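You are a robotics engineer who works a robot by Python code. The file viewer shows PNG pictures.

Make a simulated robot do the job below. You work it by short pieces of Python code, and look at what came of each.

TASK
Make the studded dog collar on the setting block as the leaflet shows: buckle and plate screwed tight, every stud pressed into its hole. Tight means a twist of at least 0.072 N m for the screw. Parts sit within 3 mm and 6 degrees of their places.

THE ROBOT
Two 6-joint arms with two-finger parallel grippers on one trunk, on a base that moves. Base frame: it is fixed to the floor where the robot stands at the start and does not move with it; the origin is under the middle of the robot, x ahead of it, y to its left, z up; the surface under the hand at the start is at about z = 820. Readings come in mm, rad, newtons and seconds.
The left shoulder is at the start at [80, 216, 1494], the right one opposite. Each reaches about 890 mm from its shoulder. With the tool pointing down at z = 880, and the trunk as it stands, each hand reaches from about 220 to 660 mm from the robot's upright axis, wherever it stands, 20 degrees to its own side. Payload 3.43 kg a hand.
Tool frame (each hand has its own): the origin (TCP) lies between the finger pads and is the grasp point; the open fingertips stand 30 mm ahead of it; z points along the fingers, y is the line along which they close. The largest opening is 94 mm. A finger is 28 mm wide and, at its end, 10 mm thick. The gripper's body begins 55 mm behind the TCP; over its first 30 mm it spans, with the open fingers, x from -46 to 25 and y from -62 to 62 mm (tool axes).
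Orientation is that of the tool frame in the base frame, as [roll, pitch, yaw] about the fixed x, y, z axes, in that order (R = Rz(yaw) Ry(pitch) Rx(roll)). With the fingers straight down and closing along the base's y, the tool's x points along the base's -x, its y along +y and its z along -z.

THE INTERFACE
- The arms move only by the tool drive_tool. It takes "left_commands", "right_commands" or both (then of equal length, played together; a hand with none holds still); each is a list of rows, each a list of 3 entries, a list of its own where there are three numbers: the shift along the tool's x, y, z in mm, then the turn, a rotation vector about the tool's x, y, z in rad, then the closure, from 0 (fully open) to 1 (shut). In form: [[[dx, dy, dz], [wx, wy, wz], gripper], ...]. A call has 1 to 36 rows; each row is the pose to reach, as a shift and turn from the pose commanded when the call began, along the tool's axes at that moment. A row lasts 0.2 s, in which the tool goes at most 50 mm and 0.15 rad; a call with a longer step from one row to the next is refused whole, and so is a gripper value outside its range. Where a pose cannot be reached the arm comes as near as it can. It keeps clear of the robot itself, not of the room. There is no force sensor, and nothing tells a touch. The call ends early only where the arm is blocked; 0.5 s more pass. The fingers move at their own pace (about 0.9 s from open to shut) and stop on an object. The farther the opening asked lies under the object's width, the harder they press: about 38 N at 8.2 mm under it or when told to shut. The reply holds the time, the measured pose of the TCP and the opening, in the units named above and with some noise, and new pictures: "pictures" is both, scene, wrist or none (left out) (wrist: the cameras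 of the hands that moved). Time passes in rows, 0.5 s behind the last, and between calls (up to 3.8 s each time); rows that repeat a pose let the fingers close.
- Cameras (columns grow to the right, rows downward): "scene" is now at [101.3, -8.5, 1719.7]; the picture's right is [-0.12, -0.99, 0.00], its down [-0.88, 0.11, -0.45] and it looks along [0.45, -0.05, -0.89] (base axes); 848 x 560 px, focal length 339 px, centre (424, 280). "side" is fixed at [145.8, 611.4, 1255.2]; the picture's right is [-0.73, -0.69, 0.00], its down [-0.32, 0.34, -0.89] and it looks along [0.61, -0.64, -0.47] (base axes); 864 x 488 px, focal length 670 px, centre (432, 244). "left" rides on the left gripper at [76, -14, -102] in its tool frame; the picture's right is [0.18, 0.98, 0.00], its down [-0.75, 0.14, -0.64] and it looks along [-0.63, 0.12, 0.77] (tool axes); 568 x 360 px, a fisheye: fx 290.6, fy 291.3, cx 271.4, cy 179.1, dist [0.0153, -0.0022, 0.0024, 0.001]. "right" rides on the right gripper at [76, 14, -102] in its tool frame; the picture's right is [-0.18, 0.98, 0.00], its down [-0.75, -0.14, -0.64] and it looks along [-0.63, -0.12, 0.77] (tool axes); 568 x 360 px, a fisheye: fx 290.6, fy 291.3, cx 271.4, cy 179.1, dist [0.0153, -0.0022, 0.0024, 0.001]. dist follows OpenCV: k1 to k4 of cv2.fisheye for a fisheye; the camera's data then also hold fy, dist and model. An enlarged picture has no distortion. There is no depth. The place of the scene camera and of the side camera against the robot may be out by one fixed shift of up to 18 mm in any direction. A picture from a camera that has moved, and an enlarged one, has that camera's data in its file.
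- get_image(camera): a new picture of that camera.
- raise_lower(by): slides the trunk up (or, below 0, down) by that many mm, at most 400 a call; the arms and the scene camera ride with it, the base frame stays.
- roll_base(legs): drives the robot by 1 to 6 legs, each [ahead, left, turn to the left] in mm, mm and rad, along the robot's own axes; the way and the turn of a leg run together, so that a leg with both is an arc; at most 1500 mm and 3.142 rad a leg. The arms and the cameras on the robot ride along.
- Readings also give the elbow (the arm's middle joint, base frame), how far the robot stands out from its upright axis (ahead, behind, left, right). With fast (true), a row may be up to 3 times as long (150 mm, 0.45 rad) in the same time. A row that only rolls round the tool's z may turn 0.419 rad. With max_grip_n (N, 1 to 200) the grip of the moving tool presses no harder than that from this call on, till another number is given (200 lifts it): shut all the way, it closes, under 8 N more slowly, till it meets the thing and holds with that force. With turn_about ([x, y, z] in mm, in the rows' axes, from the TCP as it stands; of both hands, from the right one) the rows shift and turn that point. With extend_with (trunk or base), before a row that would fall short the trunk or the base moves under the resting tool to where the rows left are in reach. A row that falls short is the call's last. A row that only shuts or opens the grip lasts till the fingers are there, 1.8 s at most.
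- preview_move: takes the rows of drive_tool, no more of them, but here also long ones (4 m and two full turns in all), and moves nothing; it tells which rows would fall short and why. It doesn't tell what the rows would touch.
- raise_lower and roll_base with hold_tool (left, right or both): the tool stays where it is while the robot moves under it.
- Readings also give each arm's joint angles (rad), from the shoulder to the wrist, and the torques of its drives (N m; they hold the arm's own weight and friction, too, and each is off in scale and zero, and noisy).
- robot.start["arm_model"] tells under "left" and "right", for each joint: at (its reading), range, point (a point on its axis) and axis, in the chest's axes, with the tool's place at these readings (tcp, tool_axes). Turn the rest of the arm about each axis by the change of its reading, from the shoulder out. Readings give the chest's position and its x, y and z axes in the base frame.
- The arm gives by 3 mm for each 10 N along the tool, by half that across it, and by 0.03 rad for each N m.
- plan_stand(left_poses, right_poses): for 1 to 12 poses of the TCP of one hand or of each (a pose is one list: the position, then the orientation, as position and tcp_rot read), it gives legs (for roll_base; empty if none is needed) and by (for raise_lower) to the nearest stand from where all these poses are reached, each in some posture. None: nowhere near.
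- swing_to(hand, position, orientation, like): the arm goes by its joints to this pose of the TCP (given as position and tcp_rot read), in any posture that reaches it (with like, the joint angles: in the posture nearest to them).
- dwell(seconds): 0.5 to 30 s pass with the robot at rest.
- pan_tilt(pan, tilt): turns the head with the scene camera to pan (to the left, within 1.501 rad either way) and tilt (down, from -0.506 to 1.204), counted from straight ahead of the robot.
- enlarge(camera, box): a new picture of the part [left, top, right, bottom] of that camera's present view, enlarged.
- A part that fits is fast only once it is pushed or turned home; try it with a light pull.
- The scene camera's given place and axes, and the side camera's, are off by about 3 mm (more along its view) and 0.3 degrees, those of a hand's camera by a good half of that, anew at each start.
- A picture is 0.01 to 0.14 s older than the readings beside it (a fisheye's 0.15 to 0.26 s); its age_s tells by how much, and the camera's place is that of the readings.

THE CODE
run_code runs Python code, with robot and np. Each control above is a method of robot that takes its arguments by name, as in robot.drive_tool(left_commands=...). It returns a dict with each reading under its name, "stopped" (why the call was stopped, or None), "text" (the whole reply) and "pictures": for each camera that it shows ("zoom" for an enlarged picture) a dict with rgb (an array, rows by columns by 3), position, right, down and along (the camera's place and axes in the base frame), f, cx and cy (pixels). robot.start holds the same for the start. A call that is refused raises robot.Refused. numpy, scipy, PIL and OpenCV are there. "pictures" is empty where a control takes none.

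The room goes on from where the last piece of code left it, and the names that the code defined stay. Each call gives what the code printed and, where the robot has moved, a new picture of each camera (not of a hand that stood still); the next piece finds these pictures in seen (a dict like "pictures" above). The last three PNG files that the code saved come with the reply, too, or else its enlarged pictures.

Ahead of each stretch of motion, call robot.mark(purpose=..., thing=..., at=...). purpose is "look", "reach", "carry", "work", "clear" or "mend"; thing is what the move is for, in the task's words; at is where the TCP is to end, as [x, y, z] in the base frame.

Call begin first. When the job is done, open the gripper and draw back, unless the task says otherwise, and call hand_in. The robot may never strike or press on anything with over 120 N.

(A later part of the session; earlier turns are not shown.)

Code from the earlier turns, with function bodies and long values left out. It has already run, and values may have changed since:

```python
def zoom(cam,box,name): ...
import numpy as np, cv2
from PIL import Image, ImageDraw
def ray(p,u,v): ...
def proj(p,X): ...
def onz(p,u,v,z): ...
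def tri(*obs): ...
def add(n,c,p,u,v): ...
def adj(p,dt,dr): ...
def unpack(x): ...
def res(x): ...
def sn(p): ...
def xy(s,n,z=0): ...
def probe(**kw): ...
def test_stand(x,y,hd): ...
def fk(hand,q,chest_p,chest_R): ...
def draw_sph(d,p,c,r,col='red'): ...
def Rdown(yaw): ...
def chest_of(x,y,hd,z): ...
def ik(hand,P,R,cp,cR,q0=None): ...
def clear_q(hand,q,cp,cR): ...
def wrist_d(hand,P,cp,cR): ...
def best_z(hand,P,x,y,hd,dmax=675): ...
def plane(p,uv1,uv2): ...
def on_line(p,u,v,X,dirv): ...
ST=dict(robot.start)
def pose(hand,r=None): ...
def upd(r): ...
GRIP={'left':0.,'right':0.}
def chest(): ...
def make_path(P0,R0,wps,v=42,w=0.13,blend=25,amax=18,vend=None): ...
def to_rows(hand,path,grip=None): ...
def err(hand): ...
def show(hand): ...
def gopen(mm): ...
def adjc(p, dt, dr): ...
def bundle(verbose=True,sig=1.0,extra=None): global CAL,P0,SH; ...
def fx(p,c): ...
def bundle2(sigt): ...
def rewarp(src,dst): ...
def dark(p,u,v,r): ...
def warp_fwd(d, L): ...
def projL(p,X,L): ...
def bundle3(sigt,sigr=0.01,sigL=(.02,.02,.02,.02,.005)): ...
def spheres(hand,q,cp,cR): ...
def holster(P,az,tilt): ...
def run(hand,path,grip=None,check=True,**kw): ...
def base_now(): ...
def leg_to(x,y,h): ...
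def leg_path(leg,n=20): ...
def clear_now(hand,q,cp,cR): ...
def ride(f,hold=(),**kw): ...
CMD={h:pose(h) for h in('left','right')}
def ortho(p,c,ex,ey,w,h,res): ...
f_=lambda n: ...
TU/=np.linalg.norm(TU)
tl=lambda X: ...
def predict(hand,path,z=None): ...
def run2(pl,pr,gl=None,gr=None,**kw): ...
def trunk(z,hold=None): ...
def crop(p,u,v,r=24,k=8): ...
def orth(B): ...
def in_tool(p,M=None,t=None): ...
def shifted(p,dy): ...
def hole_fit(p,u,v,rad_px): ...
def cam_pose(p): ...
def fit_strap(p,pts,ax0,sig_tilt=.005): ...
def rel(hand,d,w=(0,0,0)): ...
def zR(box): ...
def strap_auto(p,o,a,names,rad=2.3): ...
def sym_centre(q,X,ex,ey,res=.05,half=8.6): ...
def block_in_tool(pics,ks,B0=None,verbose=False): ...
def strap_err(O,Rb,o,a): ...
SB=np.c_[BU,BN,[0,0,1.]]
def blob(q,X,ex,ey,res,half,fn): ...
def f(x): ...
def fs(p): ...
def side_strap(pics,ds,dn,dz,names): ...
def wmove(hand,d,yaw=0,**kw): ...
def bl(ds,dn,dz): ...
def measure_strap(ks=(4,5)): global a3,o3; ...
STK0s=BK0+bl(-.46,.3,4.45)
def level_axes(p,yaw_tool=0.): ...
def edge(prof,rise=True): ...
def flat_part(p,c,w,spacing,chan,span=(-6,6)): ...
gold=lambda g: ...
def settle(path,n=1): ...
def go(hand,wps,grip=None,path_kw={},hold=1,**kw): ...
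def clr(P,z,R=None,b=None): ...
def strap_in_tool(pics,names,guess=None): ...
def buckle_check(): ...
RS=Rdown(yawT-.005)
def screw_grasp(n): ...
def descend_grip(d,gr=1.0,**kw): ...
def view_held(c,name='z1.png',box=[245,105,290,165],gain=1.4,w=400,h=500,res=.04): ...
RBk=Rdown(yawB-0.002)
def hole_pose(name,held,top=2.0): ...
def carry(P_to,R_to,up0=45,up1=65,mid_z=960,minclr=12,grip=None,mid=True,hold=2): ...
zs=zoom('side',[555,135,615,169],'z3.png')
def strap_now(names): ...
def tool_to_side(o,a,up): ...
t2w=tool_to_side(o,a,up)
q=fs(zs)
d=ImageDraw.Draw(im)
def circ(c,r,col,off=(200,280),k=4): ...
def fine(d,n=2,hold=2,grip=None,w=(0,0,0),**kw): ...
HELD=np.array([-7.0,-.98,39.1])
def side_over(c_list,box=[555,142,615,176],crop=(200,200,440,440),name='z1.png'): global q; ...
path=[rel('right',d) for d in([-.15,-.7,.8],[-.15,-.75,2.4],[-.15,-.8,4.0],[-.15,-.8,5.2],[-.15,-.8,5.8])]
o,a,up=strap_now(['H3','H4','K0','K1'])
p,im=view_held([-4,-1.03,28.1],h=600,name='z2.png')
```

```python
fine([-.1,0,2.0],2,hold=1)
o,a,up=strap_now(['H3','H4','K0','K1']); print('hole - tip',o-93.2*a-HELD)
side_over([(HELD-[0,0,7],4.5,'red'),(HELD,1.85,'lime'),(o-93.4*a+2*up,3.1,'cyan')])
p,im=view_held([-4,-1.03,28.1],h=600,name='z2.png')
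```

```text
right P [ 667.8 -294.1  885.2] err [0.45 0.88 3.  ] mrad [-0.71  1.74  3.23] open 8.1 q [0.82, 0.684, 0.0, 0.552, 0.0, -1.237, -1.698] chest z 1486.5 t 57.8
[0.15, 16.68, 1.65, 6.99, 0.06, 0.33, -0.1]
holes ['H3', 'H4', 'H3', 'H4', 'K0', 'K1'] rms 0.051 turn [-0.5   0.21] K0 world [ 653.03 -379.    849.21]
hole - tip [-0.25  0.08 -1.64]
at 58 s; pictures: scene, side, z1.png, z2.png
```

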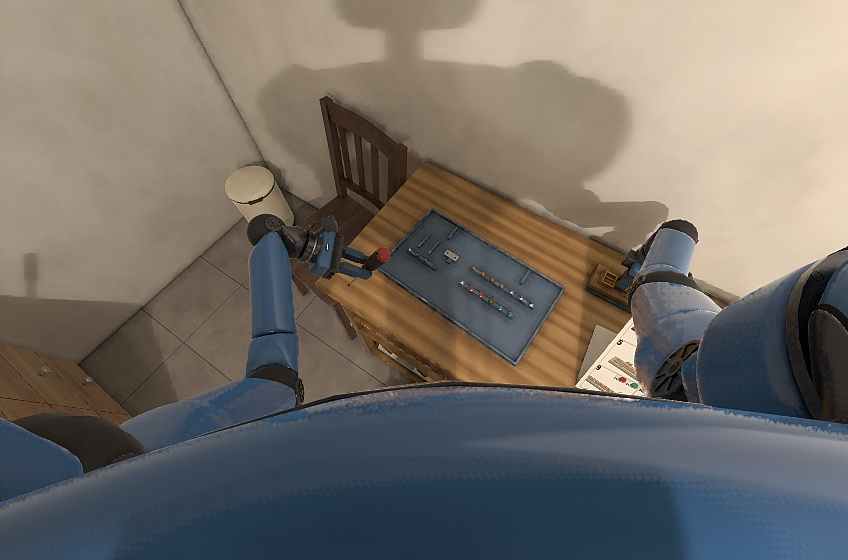

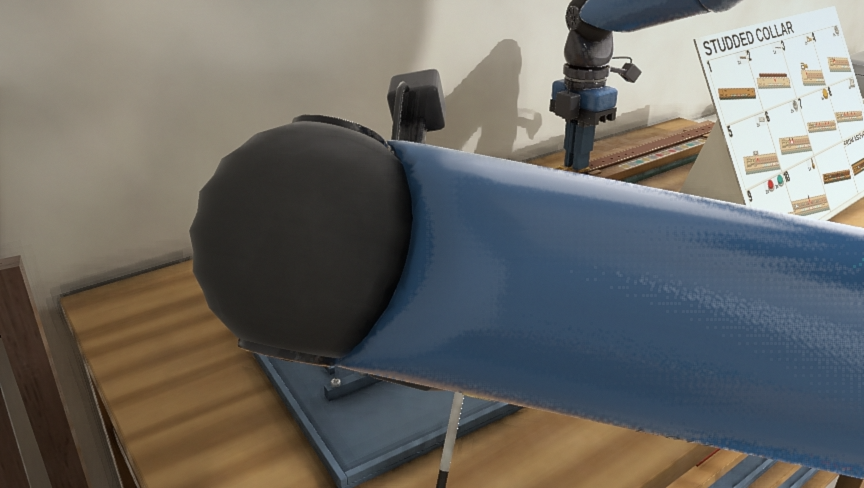

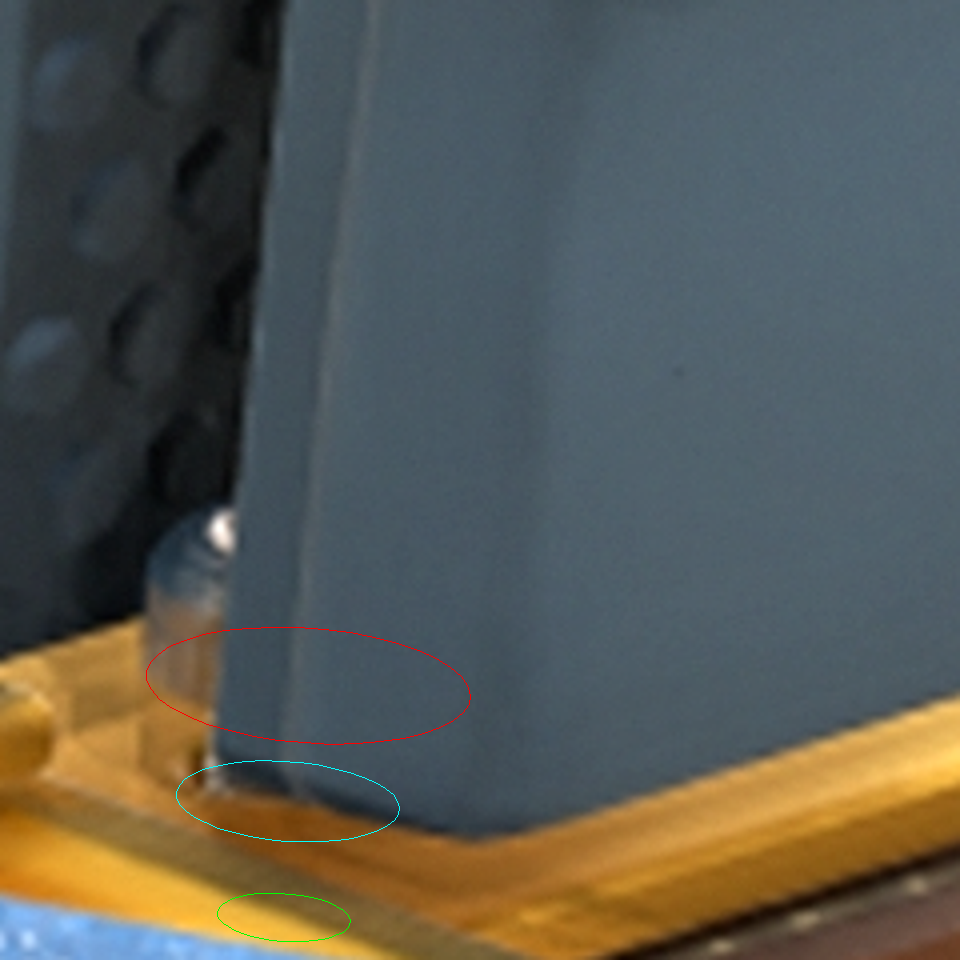

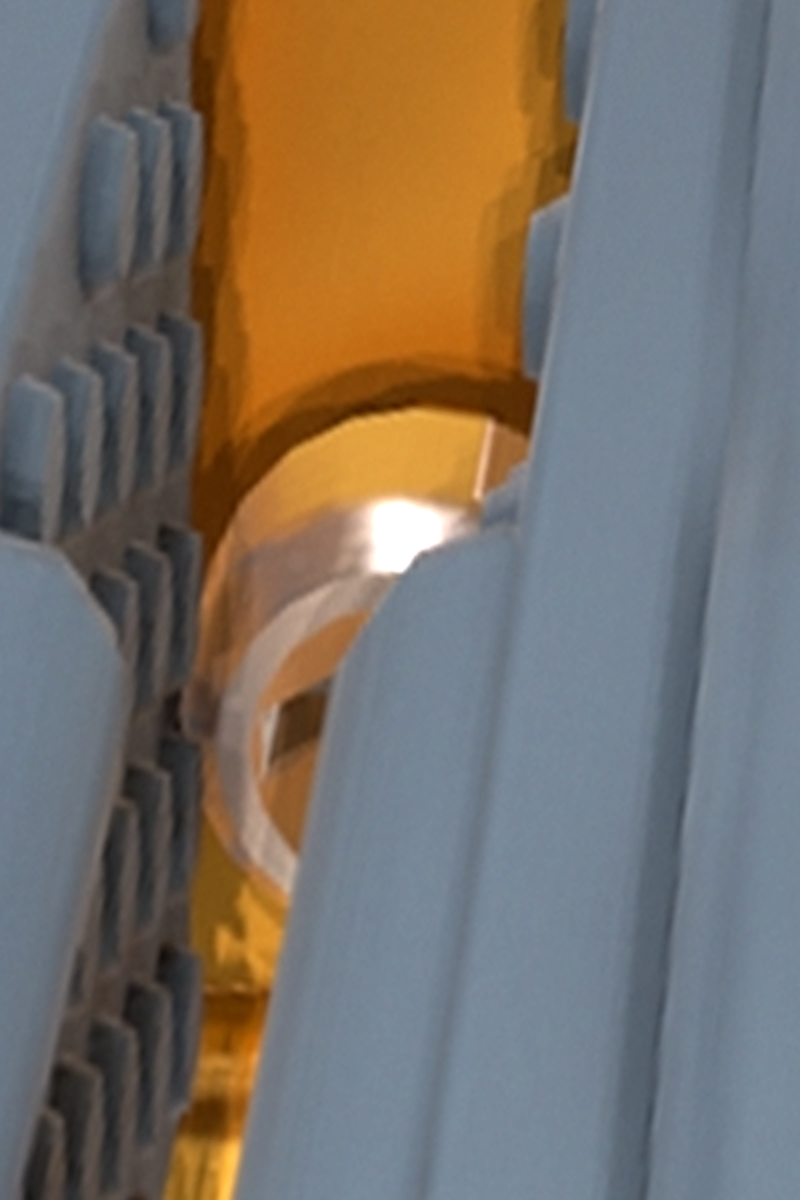

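```python
robot.mark(purpose='clear',thing='screw',at=list(CMD['right'][0]+[0,0,45]))
r=run('right',[rel('right',[0,0,-2.0])]*2,[1.0,gopen(20)])
p,im=view_held([-7,-1.03,28.1],h=500,name='z2.png')
G3=np.array([521.0,216.9,870.0])-30*TU
robot.mark(purpose='reach',thing='screw',at=list(G3))
r=carry(G3+[0,0,9],RS,up0=60,up1=40,mid_z=950,hold=1)
r=trunk(1479); show('right')
def rack_view(name='z1.png'):
    p=zR([235,50,305,205]); q=in_tool(p); ex,ey,up=level_axes(p); print(cam_pose(p)[0],up*1000)
    im=np.clip(ortho(q,np.array([-7,-1.03,27.7]),ey,-ex,400,1600,.05)*1.4,0,255).astype(np.uint8); Image.fromarray(im).save(name); return p,im
p,im=rack_view()
```

```text
20 rows; clearance 21 ik 0.0
right P [529.  245.9 877.6] err [ 0.48 -0.04 -1.4 ] mrad [ 0.86 -0.65  0.23] open 19.6 q [-0.265, 0.648, 0.0, 0.595, -0.002, -1.243, -0.531] chest z 1486.0 t 63.2
trunk 1479.0 t 64.0
right P [528.7 246.  867.6] err [ 0.18  0.06 -2.4 ] mrad [ 0.86 -0.65  0.23] open 19.6 q [-0.265, 0.649, 0.0, 0.588, -0.002, -1.237, -0.529] chest z 1477.8 t 64.0
[528.68 246.17 869.35] [    2.28    -1.71 -1000.  ]
at 64 s; pictures: scene, right, left, side, z2.png, z1.png
```

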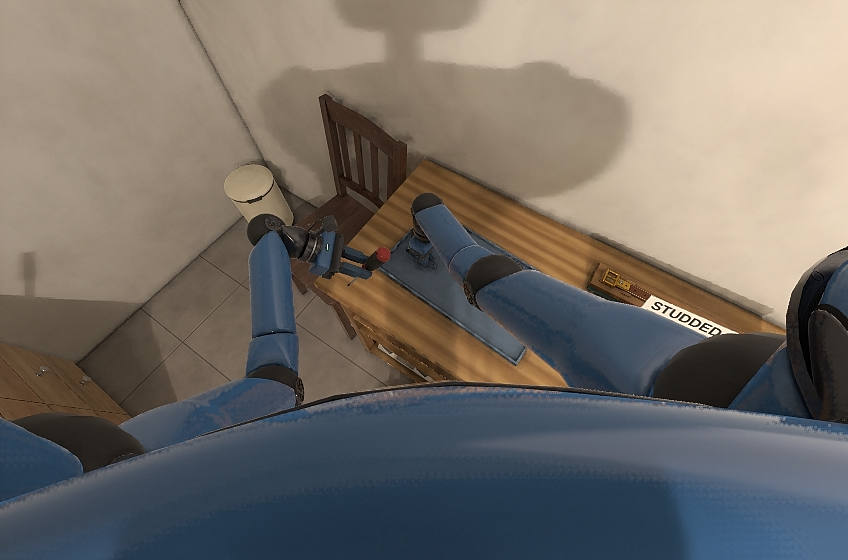

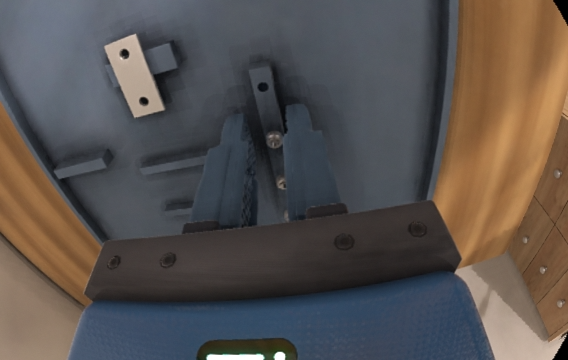

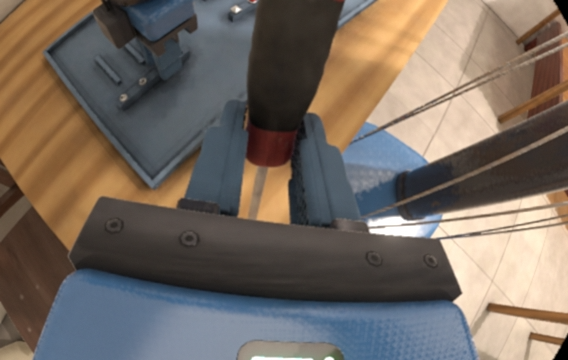

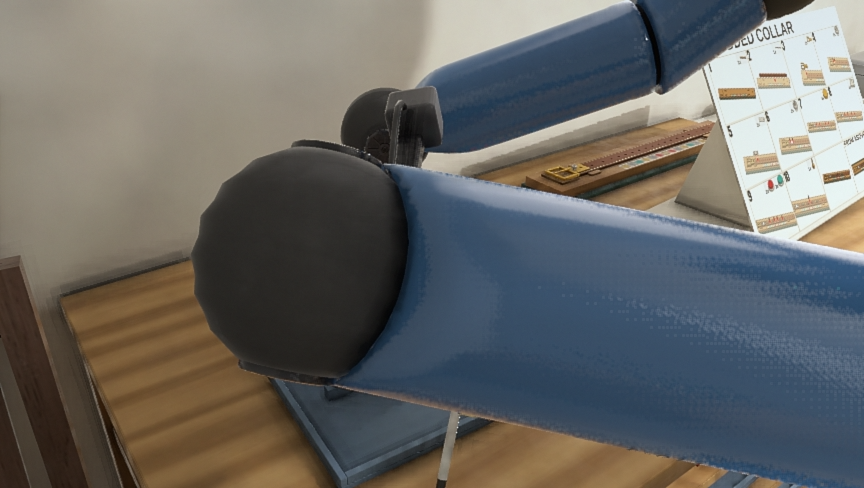

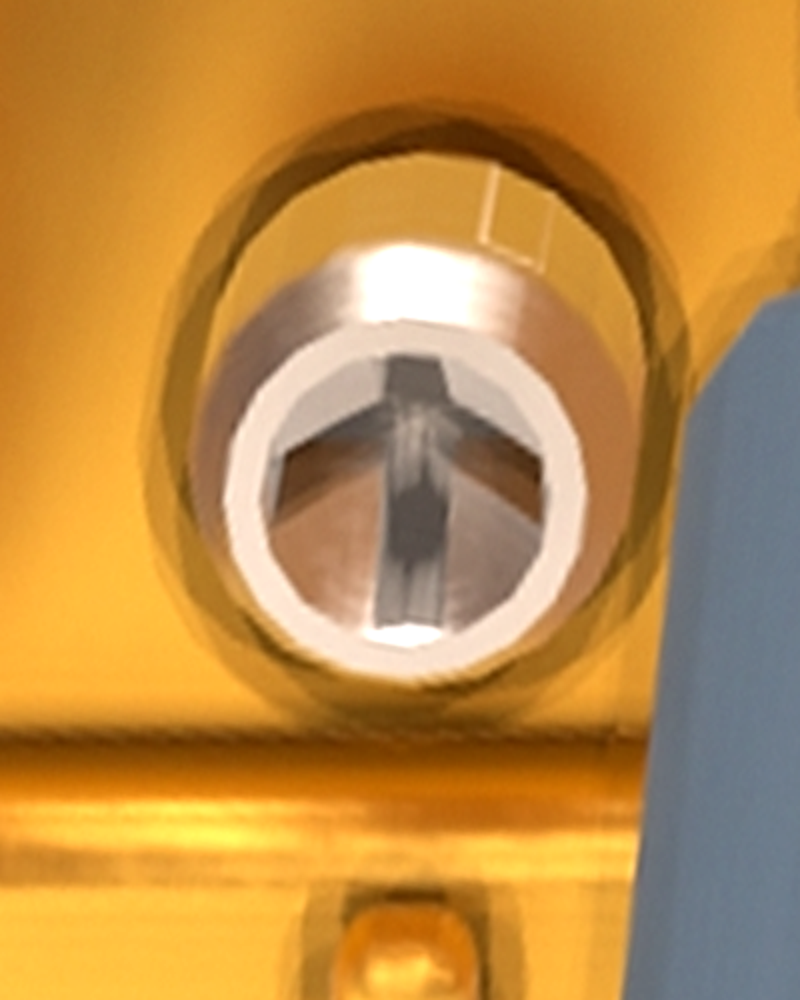

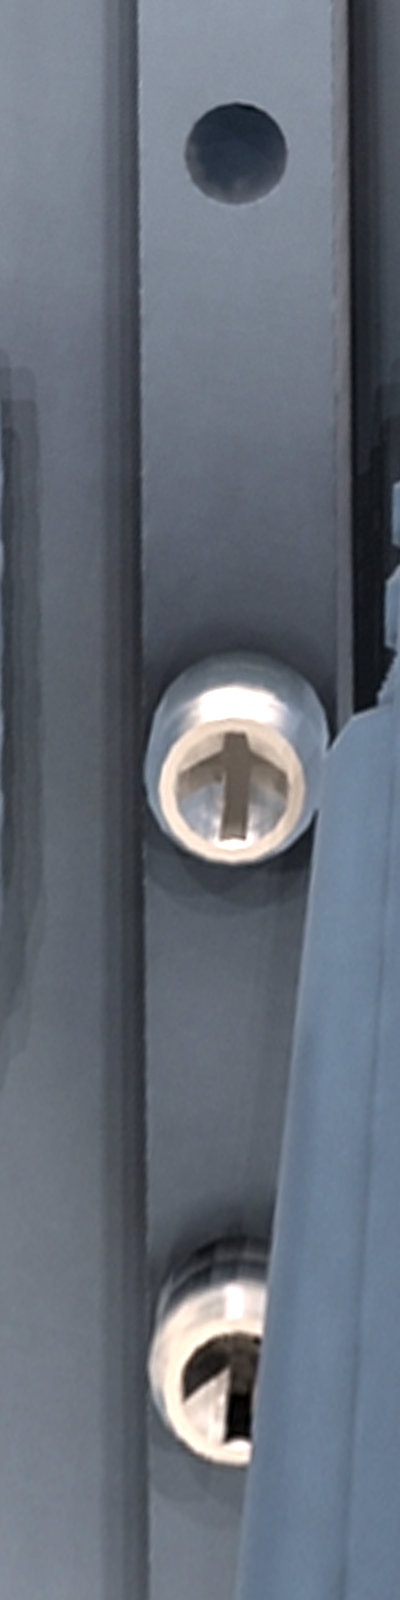

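```python
t=rel('right',[.5,1.6,-.6]); r=run('right',[t,t],[GRIP['right'],1.0]); show('right')
p,im=view_held([-7,-1.03,28.1]); print(cam_pose(p)[0])
```

```text
right P [527.  244.8 869. ] err [ 0.15 -1.07 -1.6 ] mrad [ 0.86 -0.65  0.23] open 8.2 q [-0.267, 0.637, 0.0, 0.616, -0.002, -1.251, -0.529] chest z 1477.8 t 65.0
[528.33 245.28 869.44]
at 65 s; pictures: scene, right, side, z1.png
```

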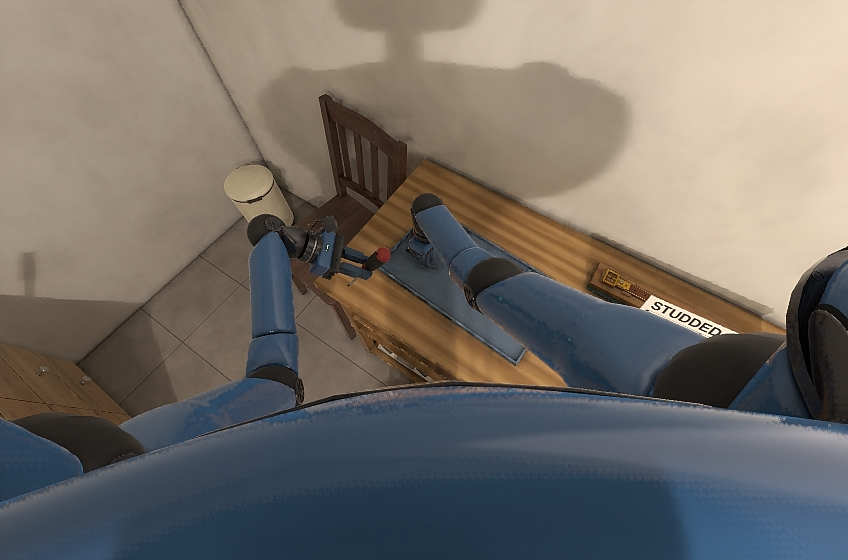

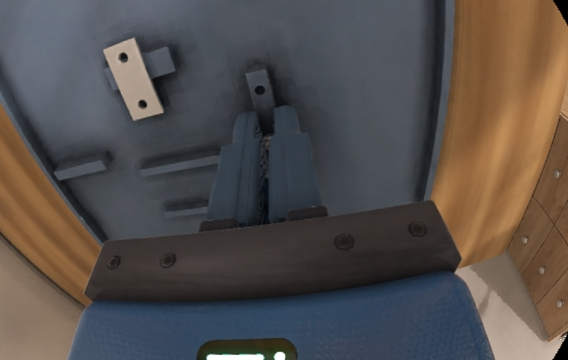

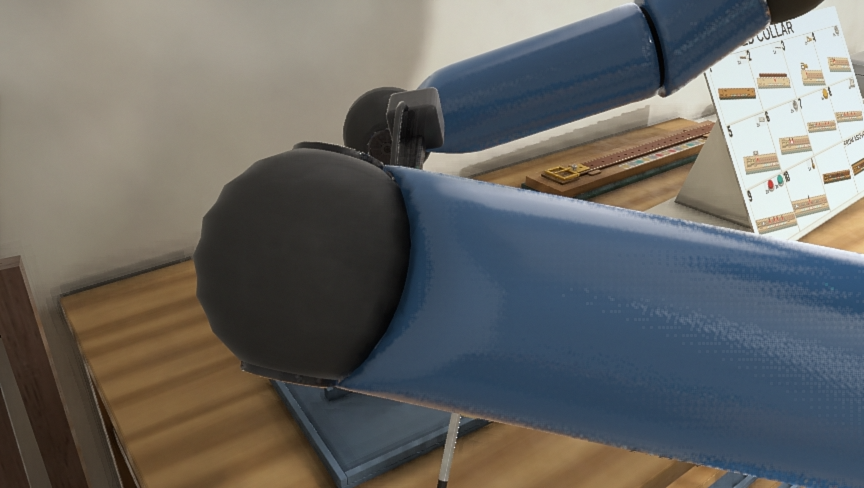

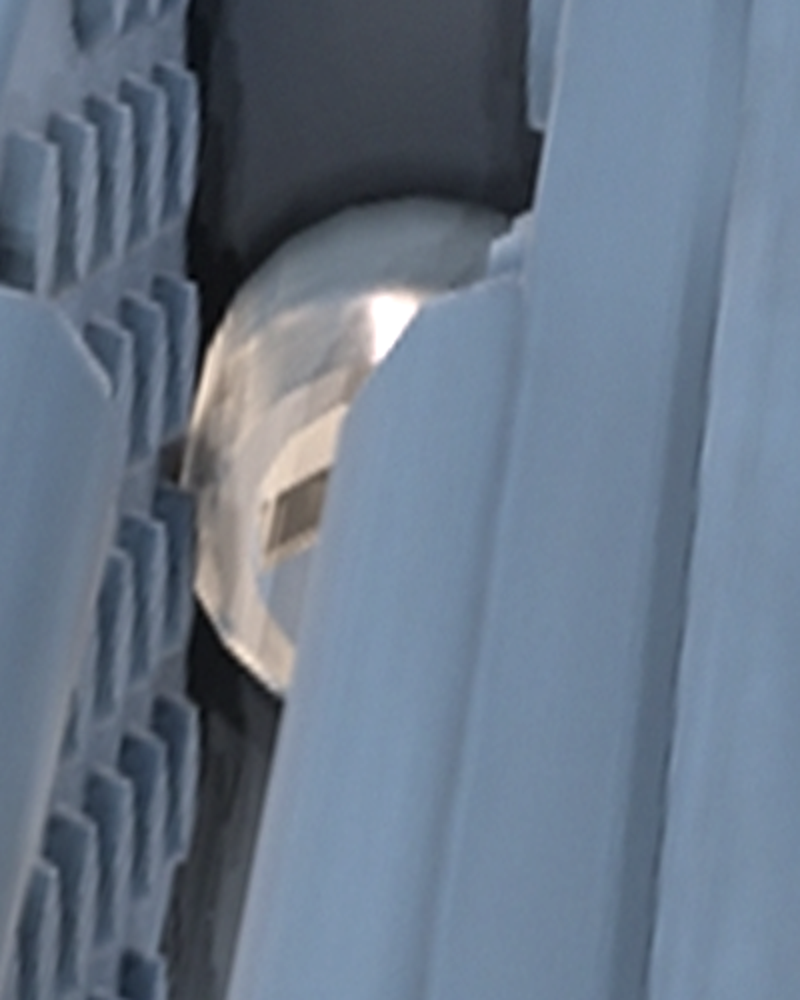

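```python
HELD=np.array([-7.7,-.98,39.0]); Ph=hole_pose('H2',HELD-[0,0,7])
robot.mark(purpose='carry',thing='screw',at=list(Ph))
r=trunk(1488)
r=carry(Ph+[0,0,11],RBk,up0=40,up1=50,hold=3)
o,a,up=strap_now(['H3','H4','K0','K1']); print('hole - tip',o-76.1*a-HELD)
side_over([(HELD-[0,0,7],4.5,'red'),(HELD,1.85,'lime'),(o-76.2*a+2*up,3.1,'cyan')],crop=(230,200,500,440))
p,im=view_held([-4,-1.03,28.1],h=600,name='z2.png')
```

```text
trunk 1488.0 t 65.8
20 rows; clearance 22 ik 0.0
right P [ 666.8 -313.9  891.1] err [ 2.83 -1.54 -1.4 ] mrad [ 2.07  0.23 -5.76] open 8.2 q [0.855, 0.689, 0.0, 0.567, 0.002, -1.257, -1.728] chest z 1485.8 t 70.2
holes ['H3', 'H4', 'H3', 'H4', 'K0', 'K1'] rms 0.061 turn [-0.71 -0.59] K0 world [ 652.49 -380.59  848.41]
hole - tip [-2.04  3.96  5.81]
at 70 s; pictures: scene, right, left, side, z1.png, z2.png
```

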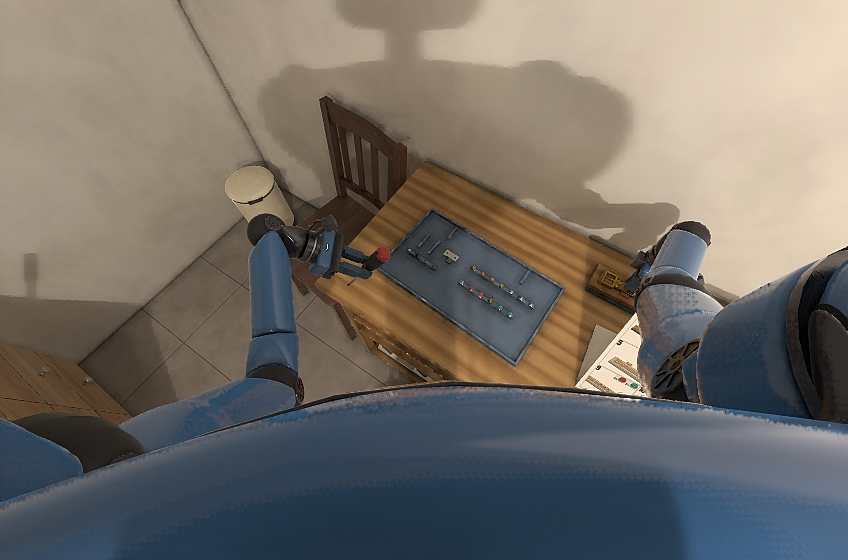

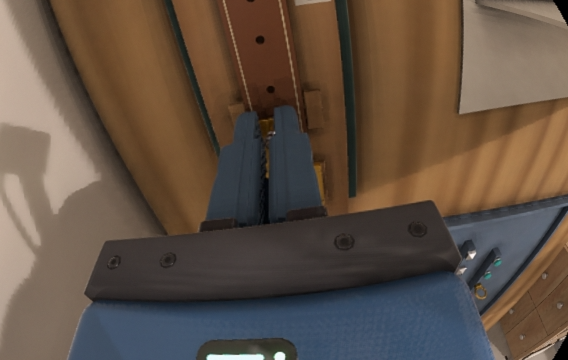

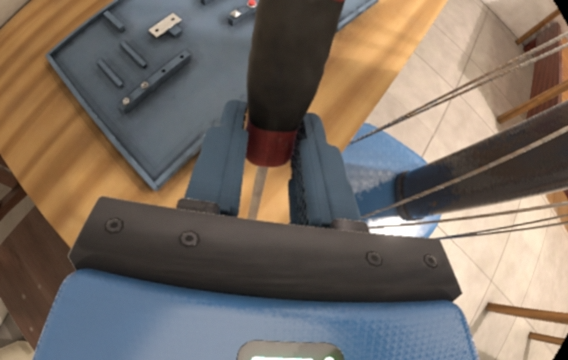

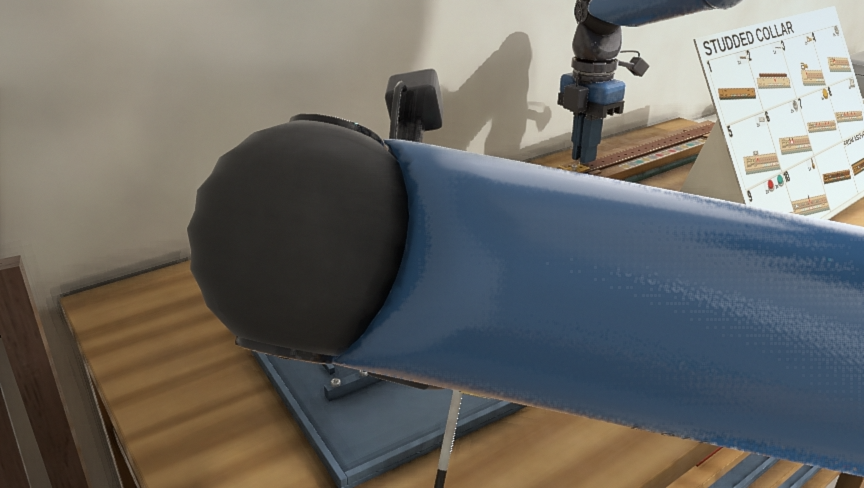

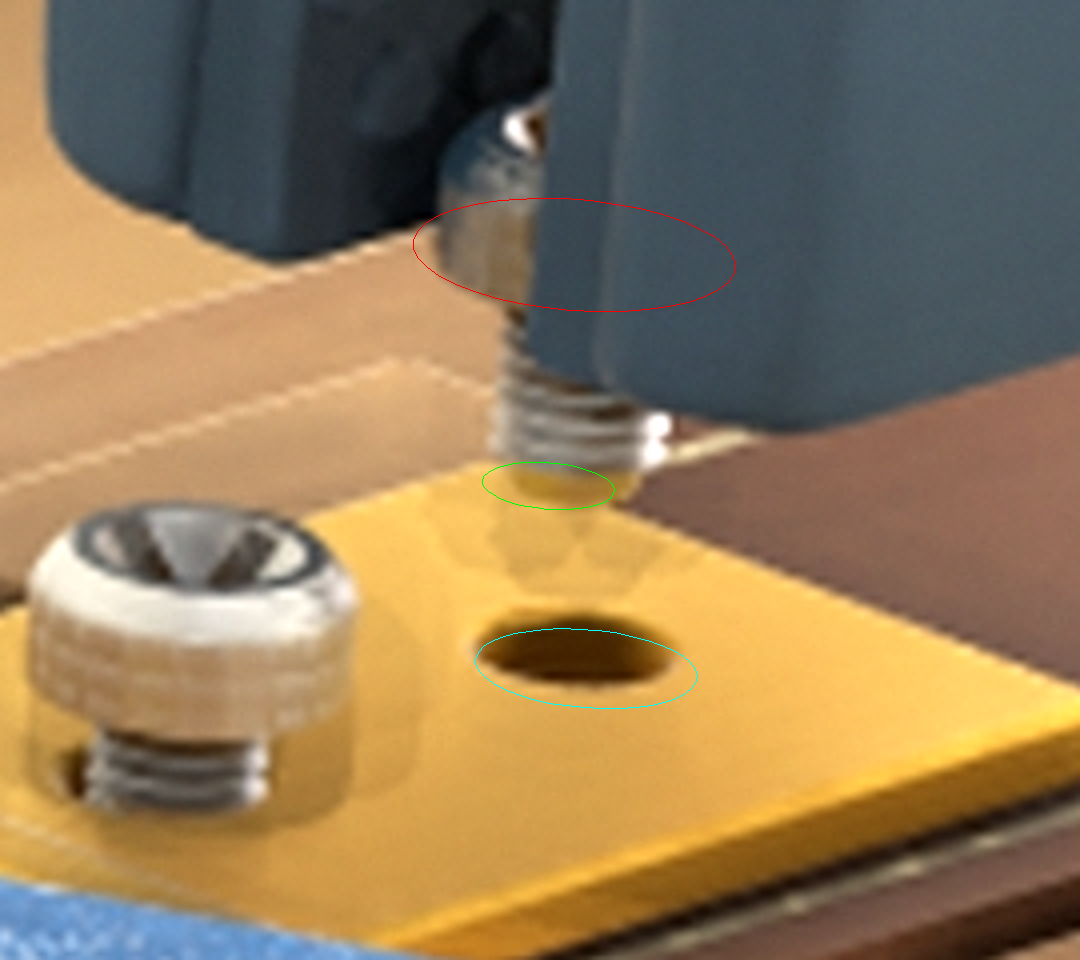

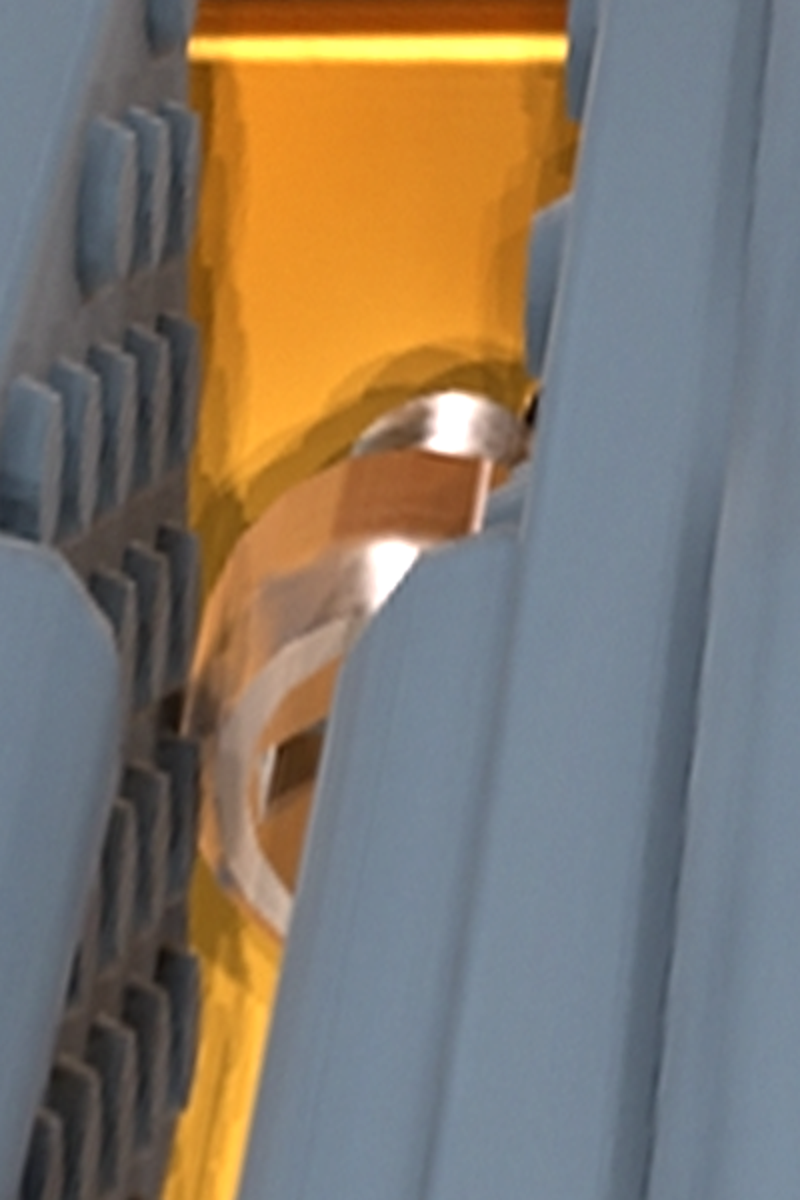

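```python
HELD=np.array([-7.75,-.98,39.0])
fine([-2.1,3.6,1.8],2,hold=1)
o,a,up=strap_now(['H3','H4','K0','K1']); print('hole - tip',o-76.2*a-HELD)
side_over([(HELD-[0,0,7],4.5,'red'),(HELD,1.85,'lime'),(o-76.2*a+2*up,3.1,'cyan')],crop=(230,200,500,440))
p,im=view_held([-4,-1.03,28.1],h=600,name='z2.png')
```

```text
right P [ 662.7 -310.1  890.3] err [ 1.9  -0.44 -0.4 ] mrad [ 0.88 -0.76  3.24] open 8.2 q [0.852, 0.656, 0.0, 0.623, 0.002, -1.278, -1.733] chest z 1485.8 t 71.2
[0.25, 18.07, 1.77, 7.2, -0.11, -0.15, -0.05]
holes ['H3', 'H4', 'H3', 'H4', 'K0', 'K1'] rms 0.051 turn [-1.54 -0.32] K0 world [ 653.97 -379.56  846.83]
hole - tip [ 0.36 -2.65  3.7 ]
at 71 s; pictures: scene, right, side, z1.png, z2.png
```

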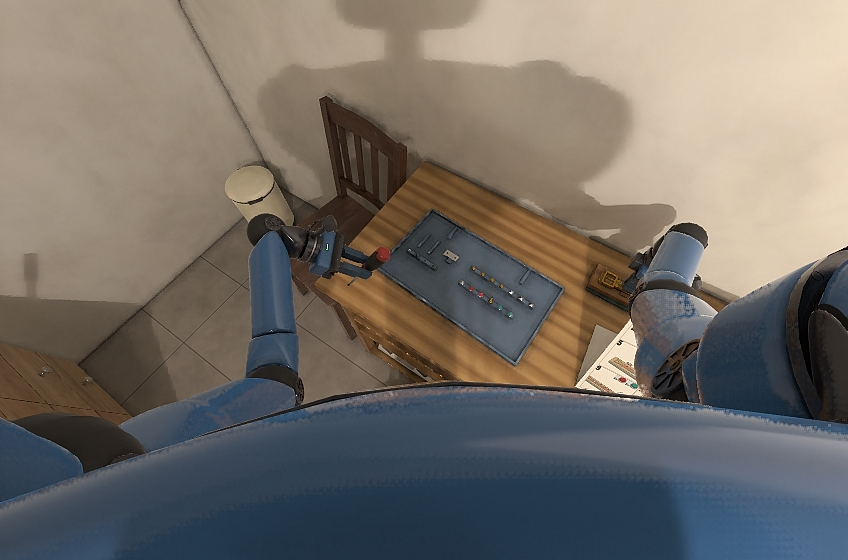

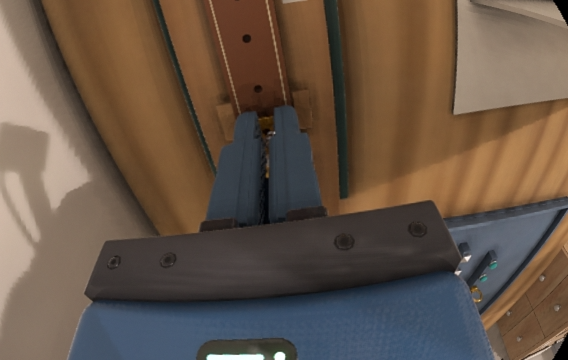

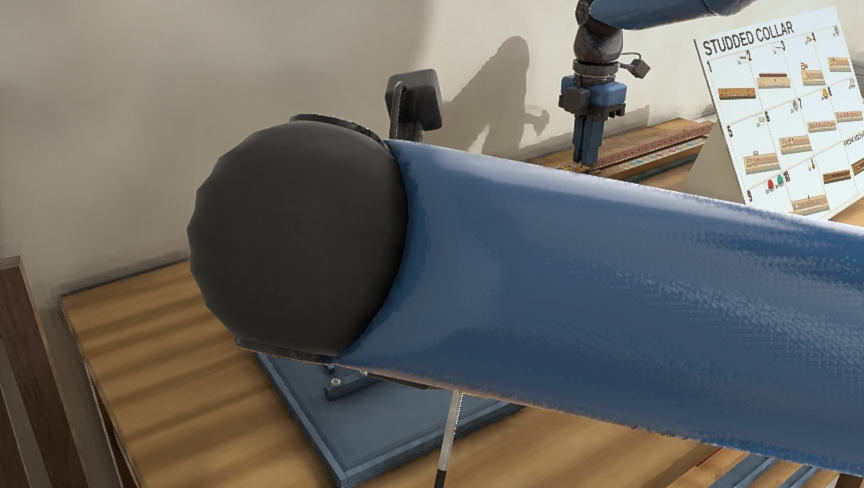

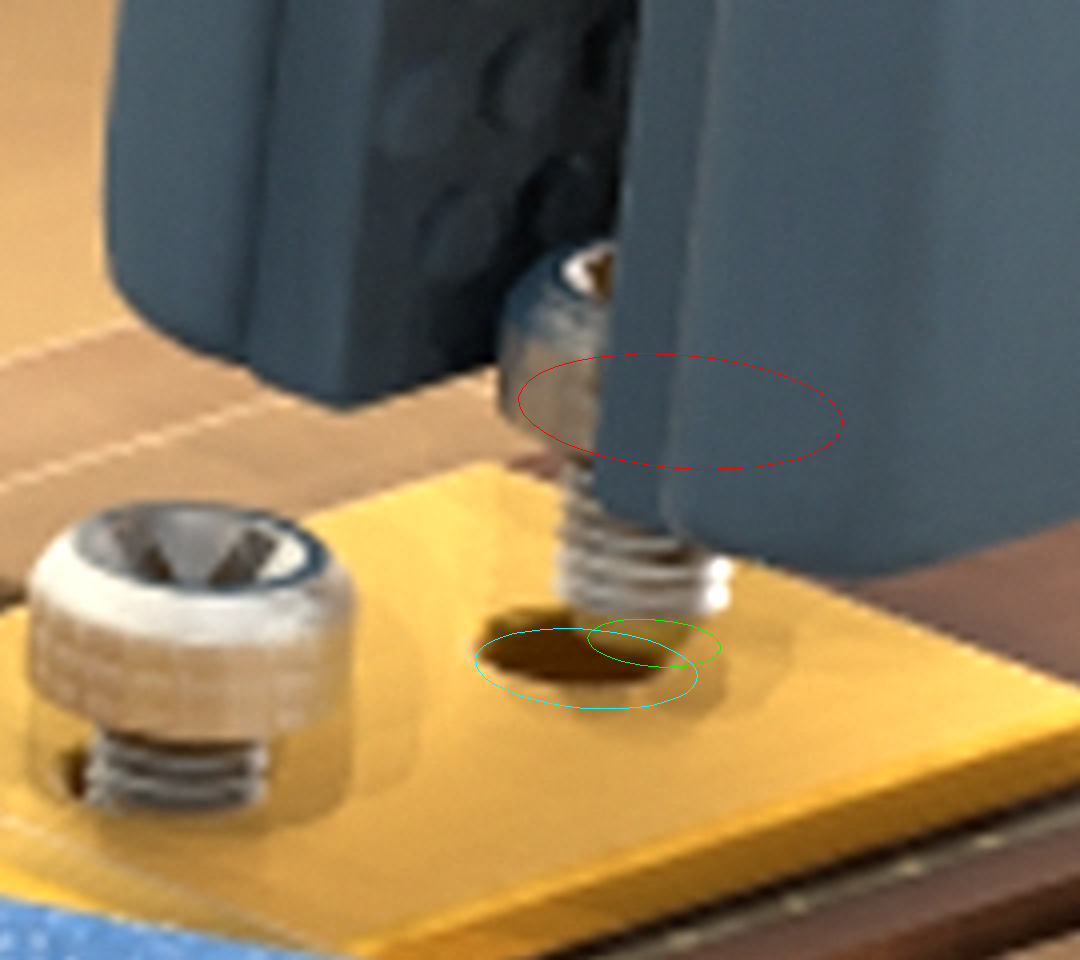

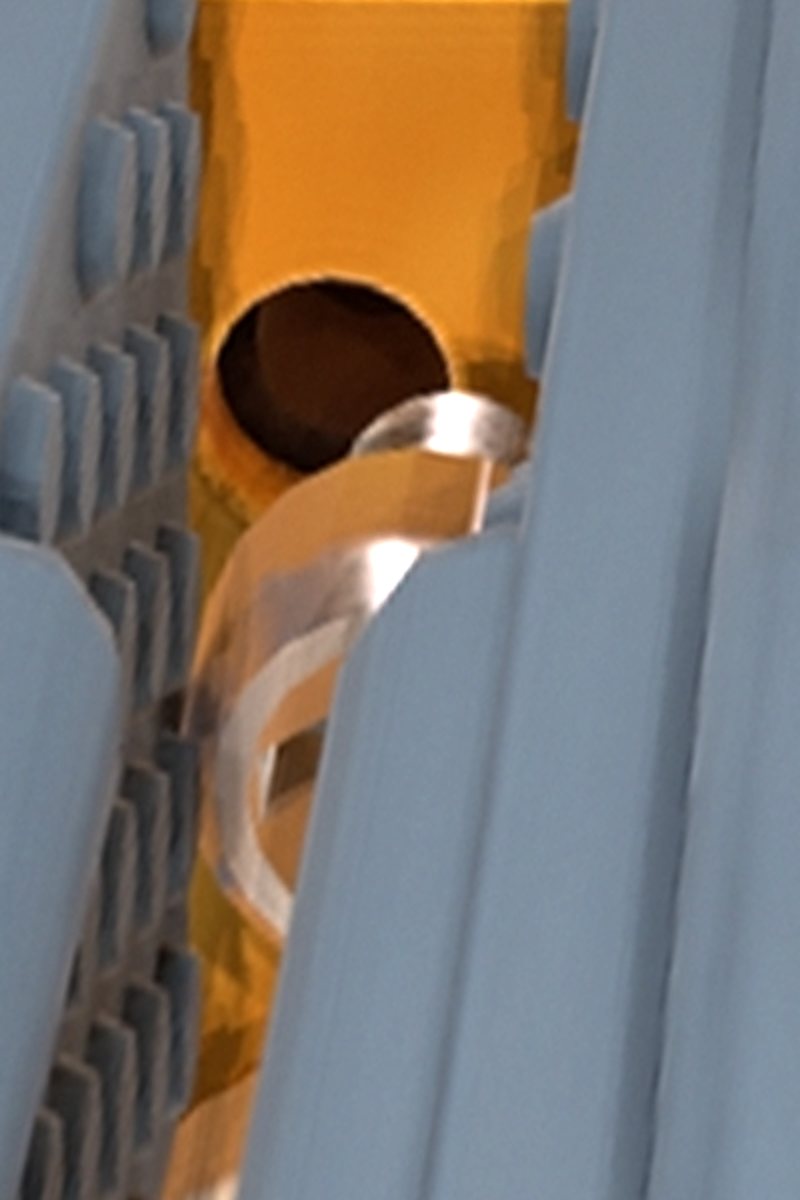

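```python
for i in range(3):
    upd(robot.dwell(seconds=.5 if i<2 else 1.0))
    o,a,up=strap_now(['H3','H4','K0','K1']); print(ST['time'],'hole - tip',o-76.2*a-HELD,pose('right')[0],ST['chest position'])
side_over([(HELD-[0,0,7],4.5,'red'),(HELD,1.85,'lime'),(o-76.2*a+2*up,3.1,'cyan')],crop=(230,200,500,440))
```

```text
holes ['H3', 'H4', 'H3', 'H4', 'K0', 'K1'] rms 0.057 turn [-1.61 -0.09] K0 world [ 653.17 -379.76  847.17]
71.7 hole - tip [ 0.76 -2.09  3.49] [ 662.5 -310.   890.4] [-28.2, 15.1, 1485.8]
holes ['H3', 'H4', 'H3', 'H4', 'K0', 'K1'] rms 0.059 turn [-1.65 -0.18] K0 world [ 653.03 -379.75  847.26]
72.2 hole - tip [ 0.76 -2.06  3.39] [ 662.4 -310.   890.4] [-28.2, 15.1, 1485.8]
holes ['H3', 'H4', 'H3', 'H4', 'K0', 'K1'] rms 0.056 turn [-1.62 -0.02] K0 world [ 653.16 -379.74  847.25]
73.2 hole - tip [ 0.76 -2.09  3.42] [ 662.5 -310.   890.4] [-28.2, 15.1, 1485.8]
at 73 s; pictures: scene, side, z1.png
```

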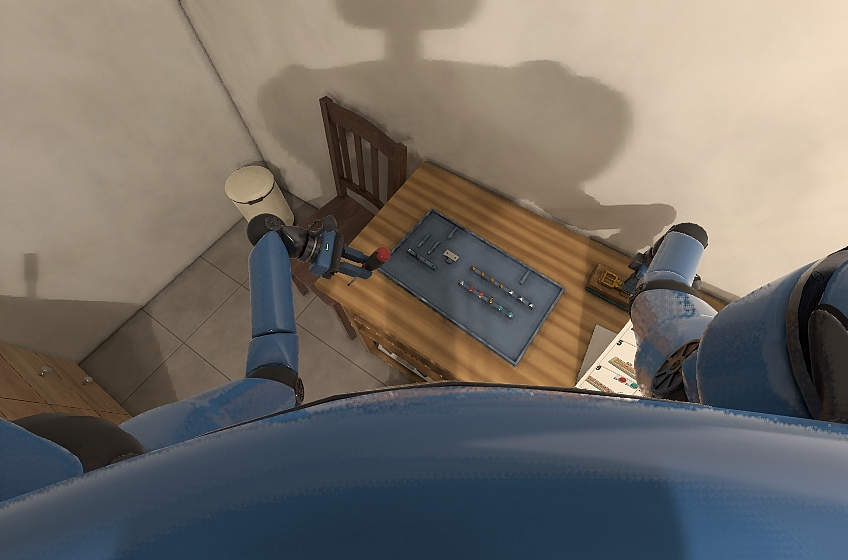

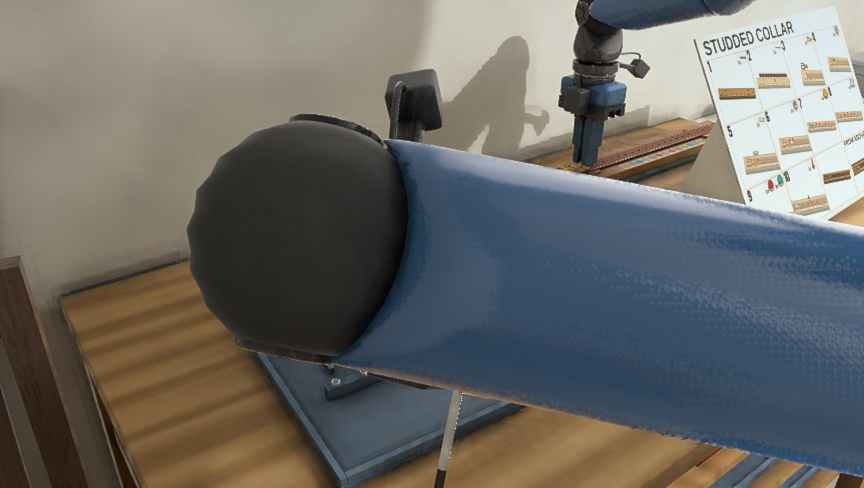

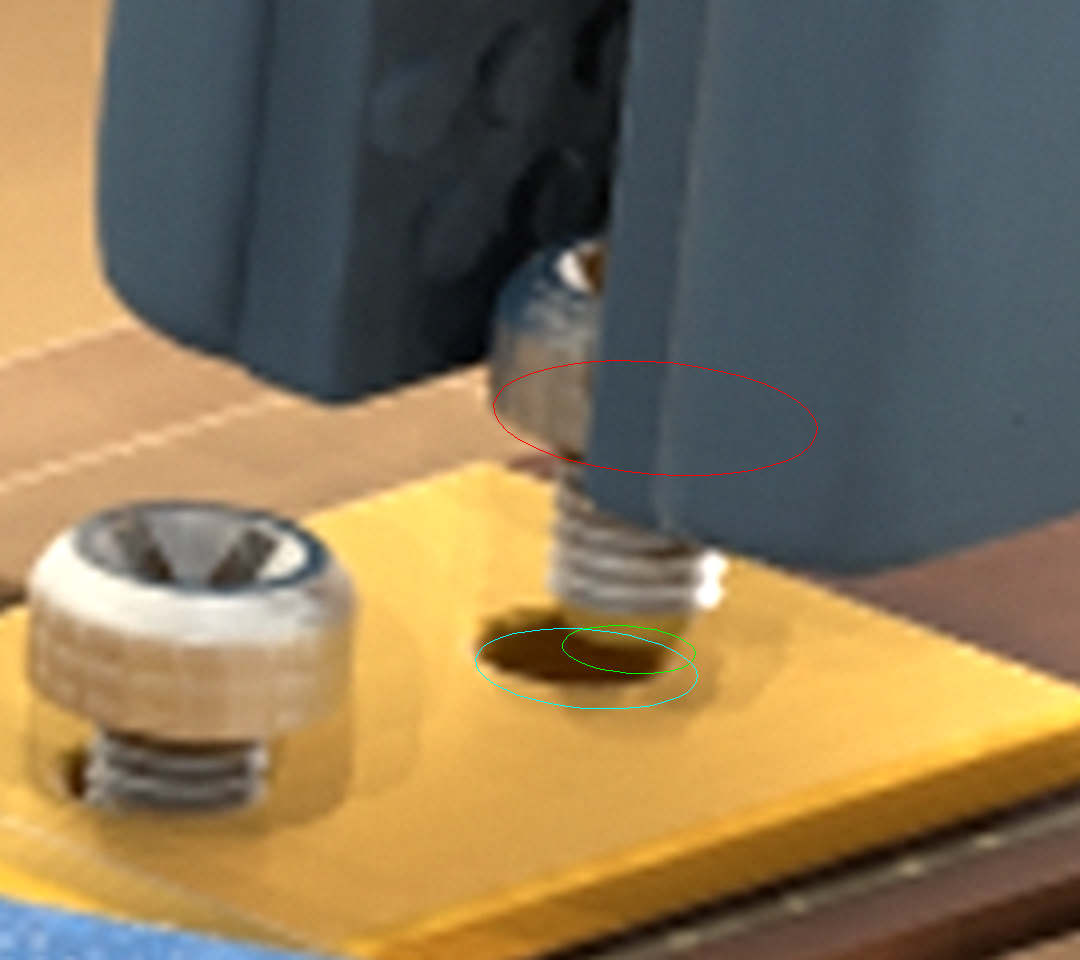

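```python
fine([.8,-2.2,0],2,hold=3)
o,a,up=strap_now(['H3','H4','K0','K1']); e=o-76.15*a-HELD+[0,-.15,0]; print('hole - tip',e)
def insert(e,depth,n=5):
    fr=np.linspace(0,1,n+1)[1:]; fr=np.sin(fr*np.pi/2)**1.3
    path=[rel('right',[e[0]*min(1,2.5*f+.4),e[1]*min(1,2.5*f+.4),depth*f]) for f in fr]
    r=run('right',settle(path,1)); show('right'); print(ST['right_joint torques'])
if np.hypot(e[0],e[1])<.6:
    insert(e*.7,e[2]+1.64+1.2)
    o,a,up=strap_now(['H3','H4','K0','K1']); print('hole - tip',o-76*a-HELD)
side_over([(HELD-[0,0,7],4.5,'red'),(HELD,1.85,'lime'),(o-76.2*a+2*up,3.1,'cyan')],crop=(230,200,500,440))
```

```text
right P [ 663.1 -310.4  890.4] err [ 0.28  0.44 -0.3 ] mrad [ 0.88 -0.76  3.24] open 8.2 q [0.852, 0.661, 0.0, 0.613, 0.002, -1.272, -1.733] chest z 1485.8 t 74.2
[0.42, 17.84, 1.67, 7.46, -0.09, -0.14, -0.07]
holes ['H3', 'H4', 'H3', 'H4', 'K0', 'K1'] rms 0.061 turn [-1.63 -0.01] K0 world [ 653.26 -379.77  847.29]
hole - tip [ 0.54 -1.58  3.37]
at 74 s; pictures: scene, side, z1.png
```

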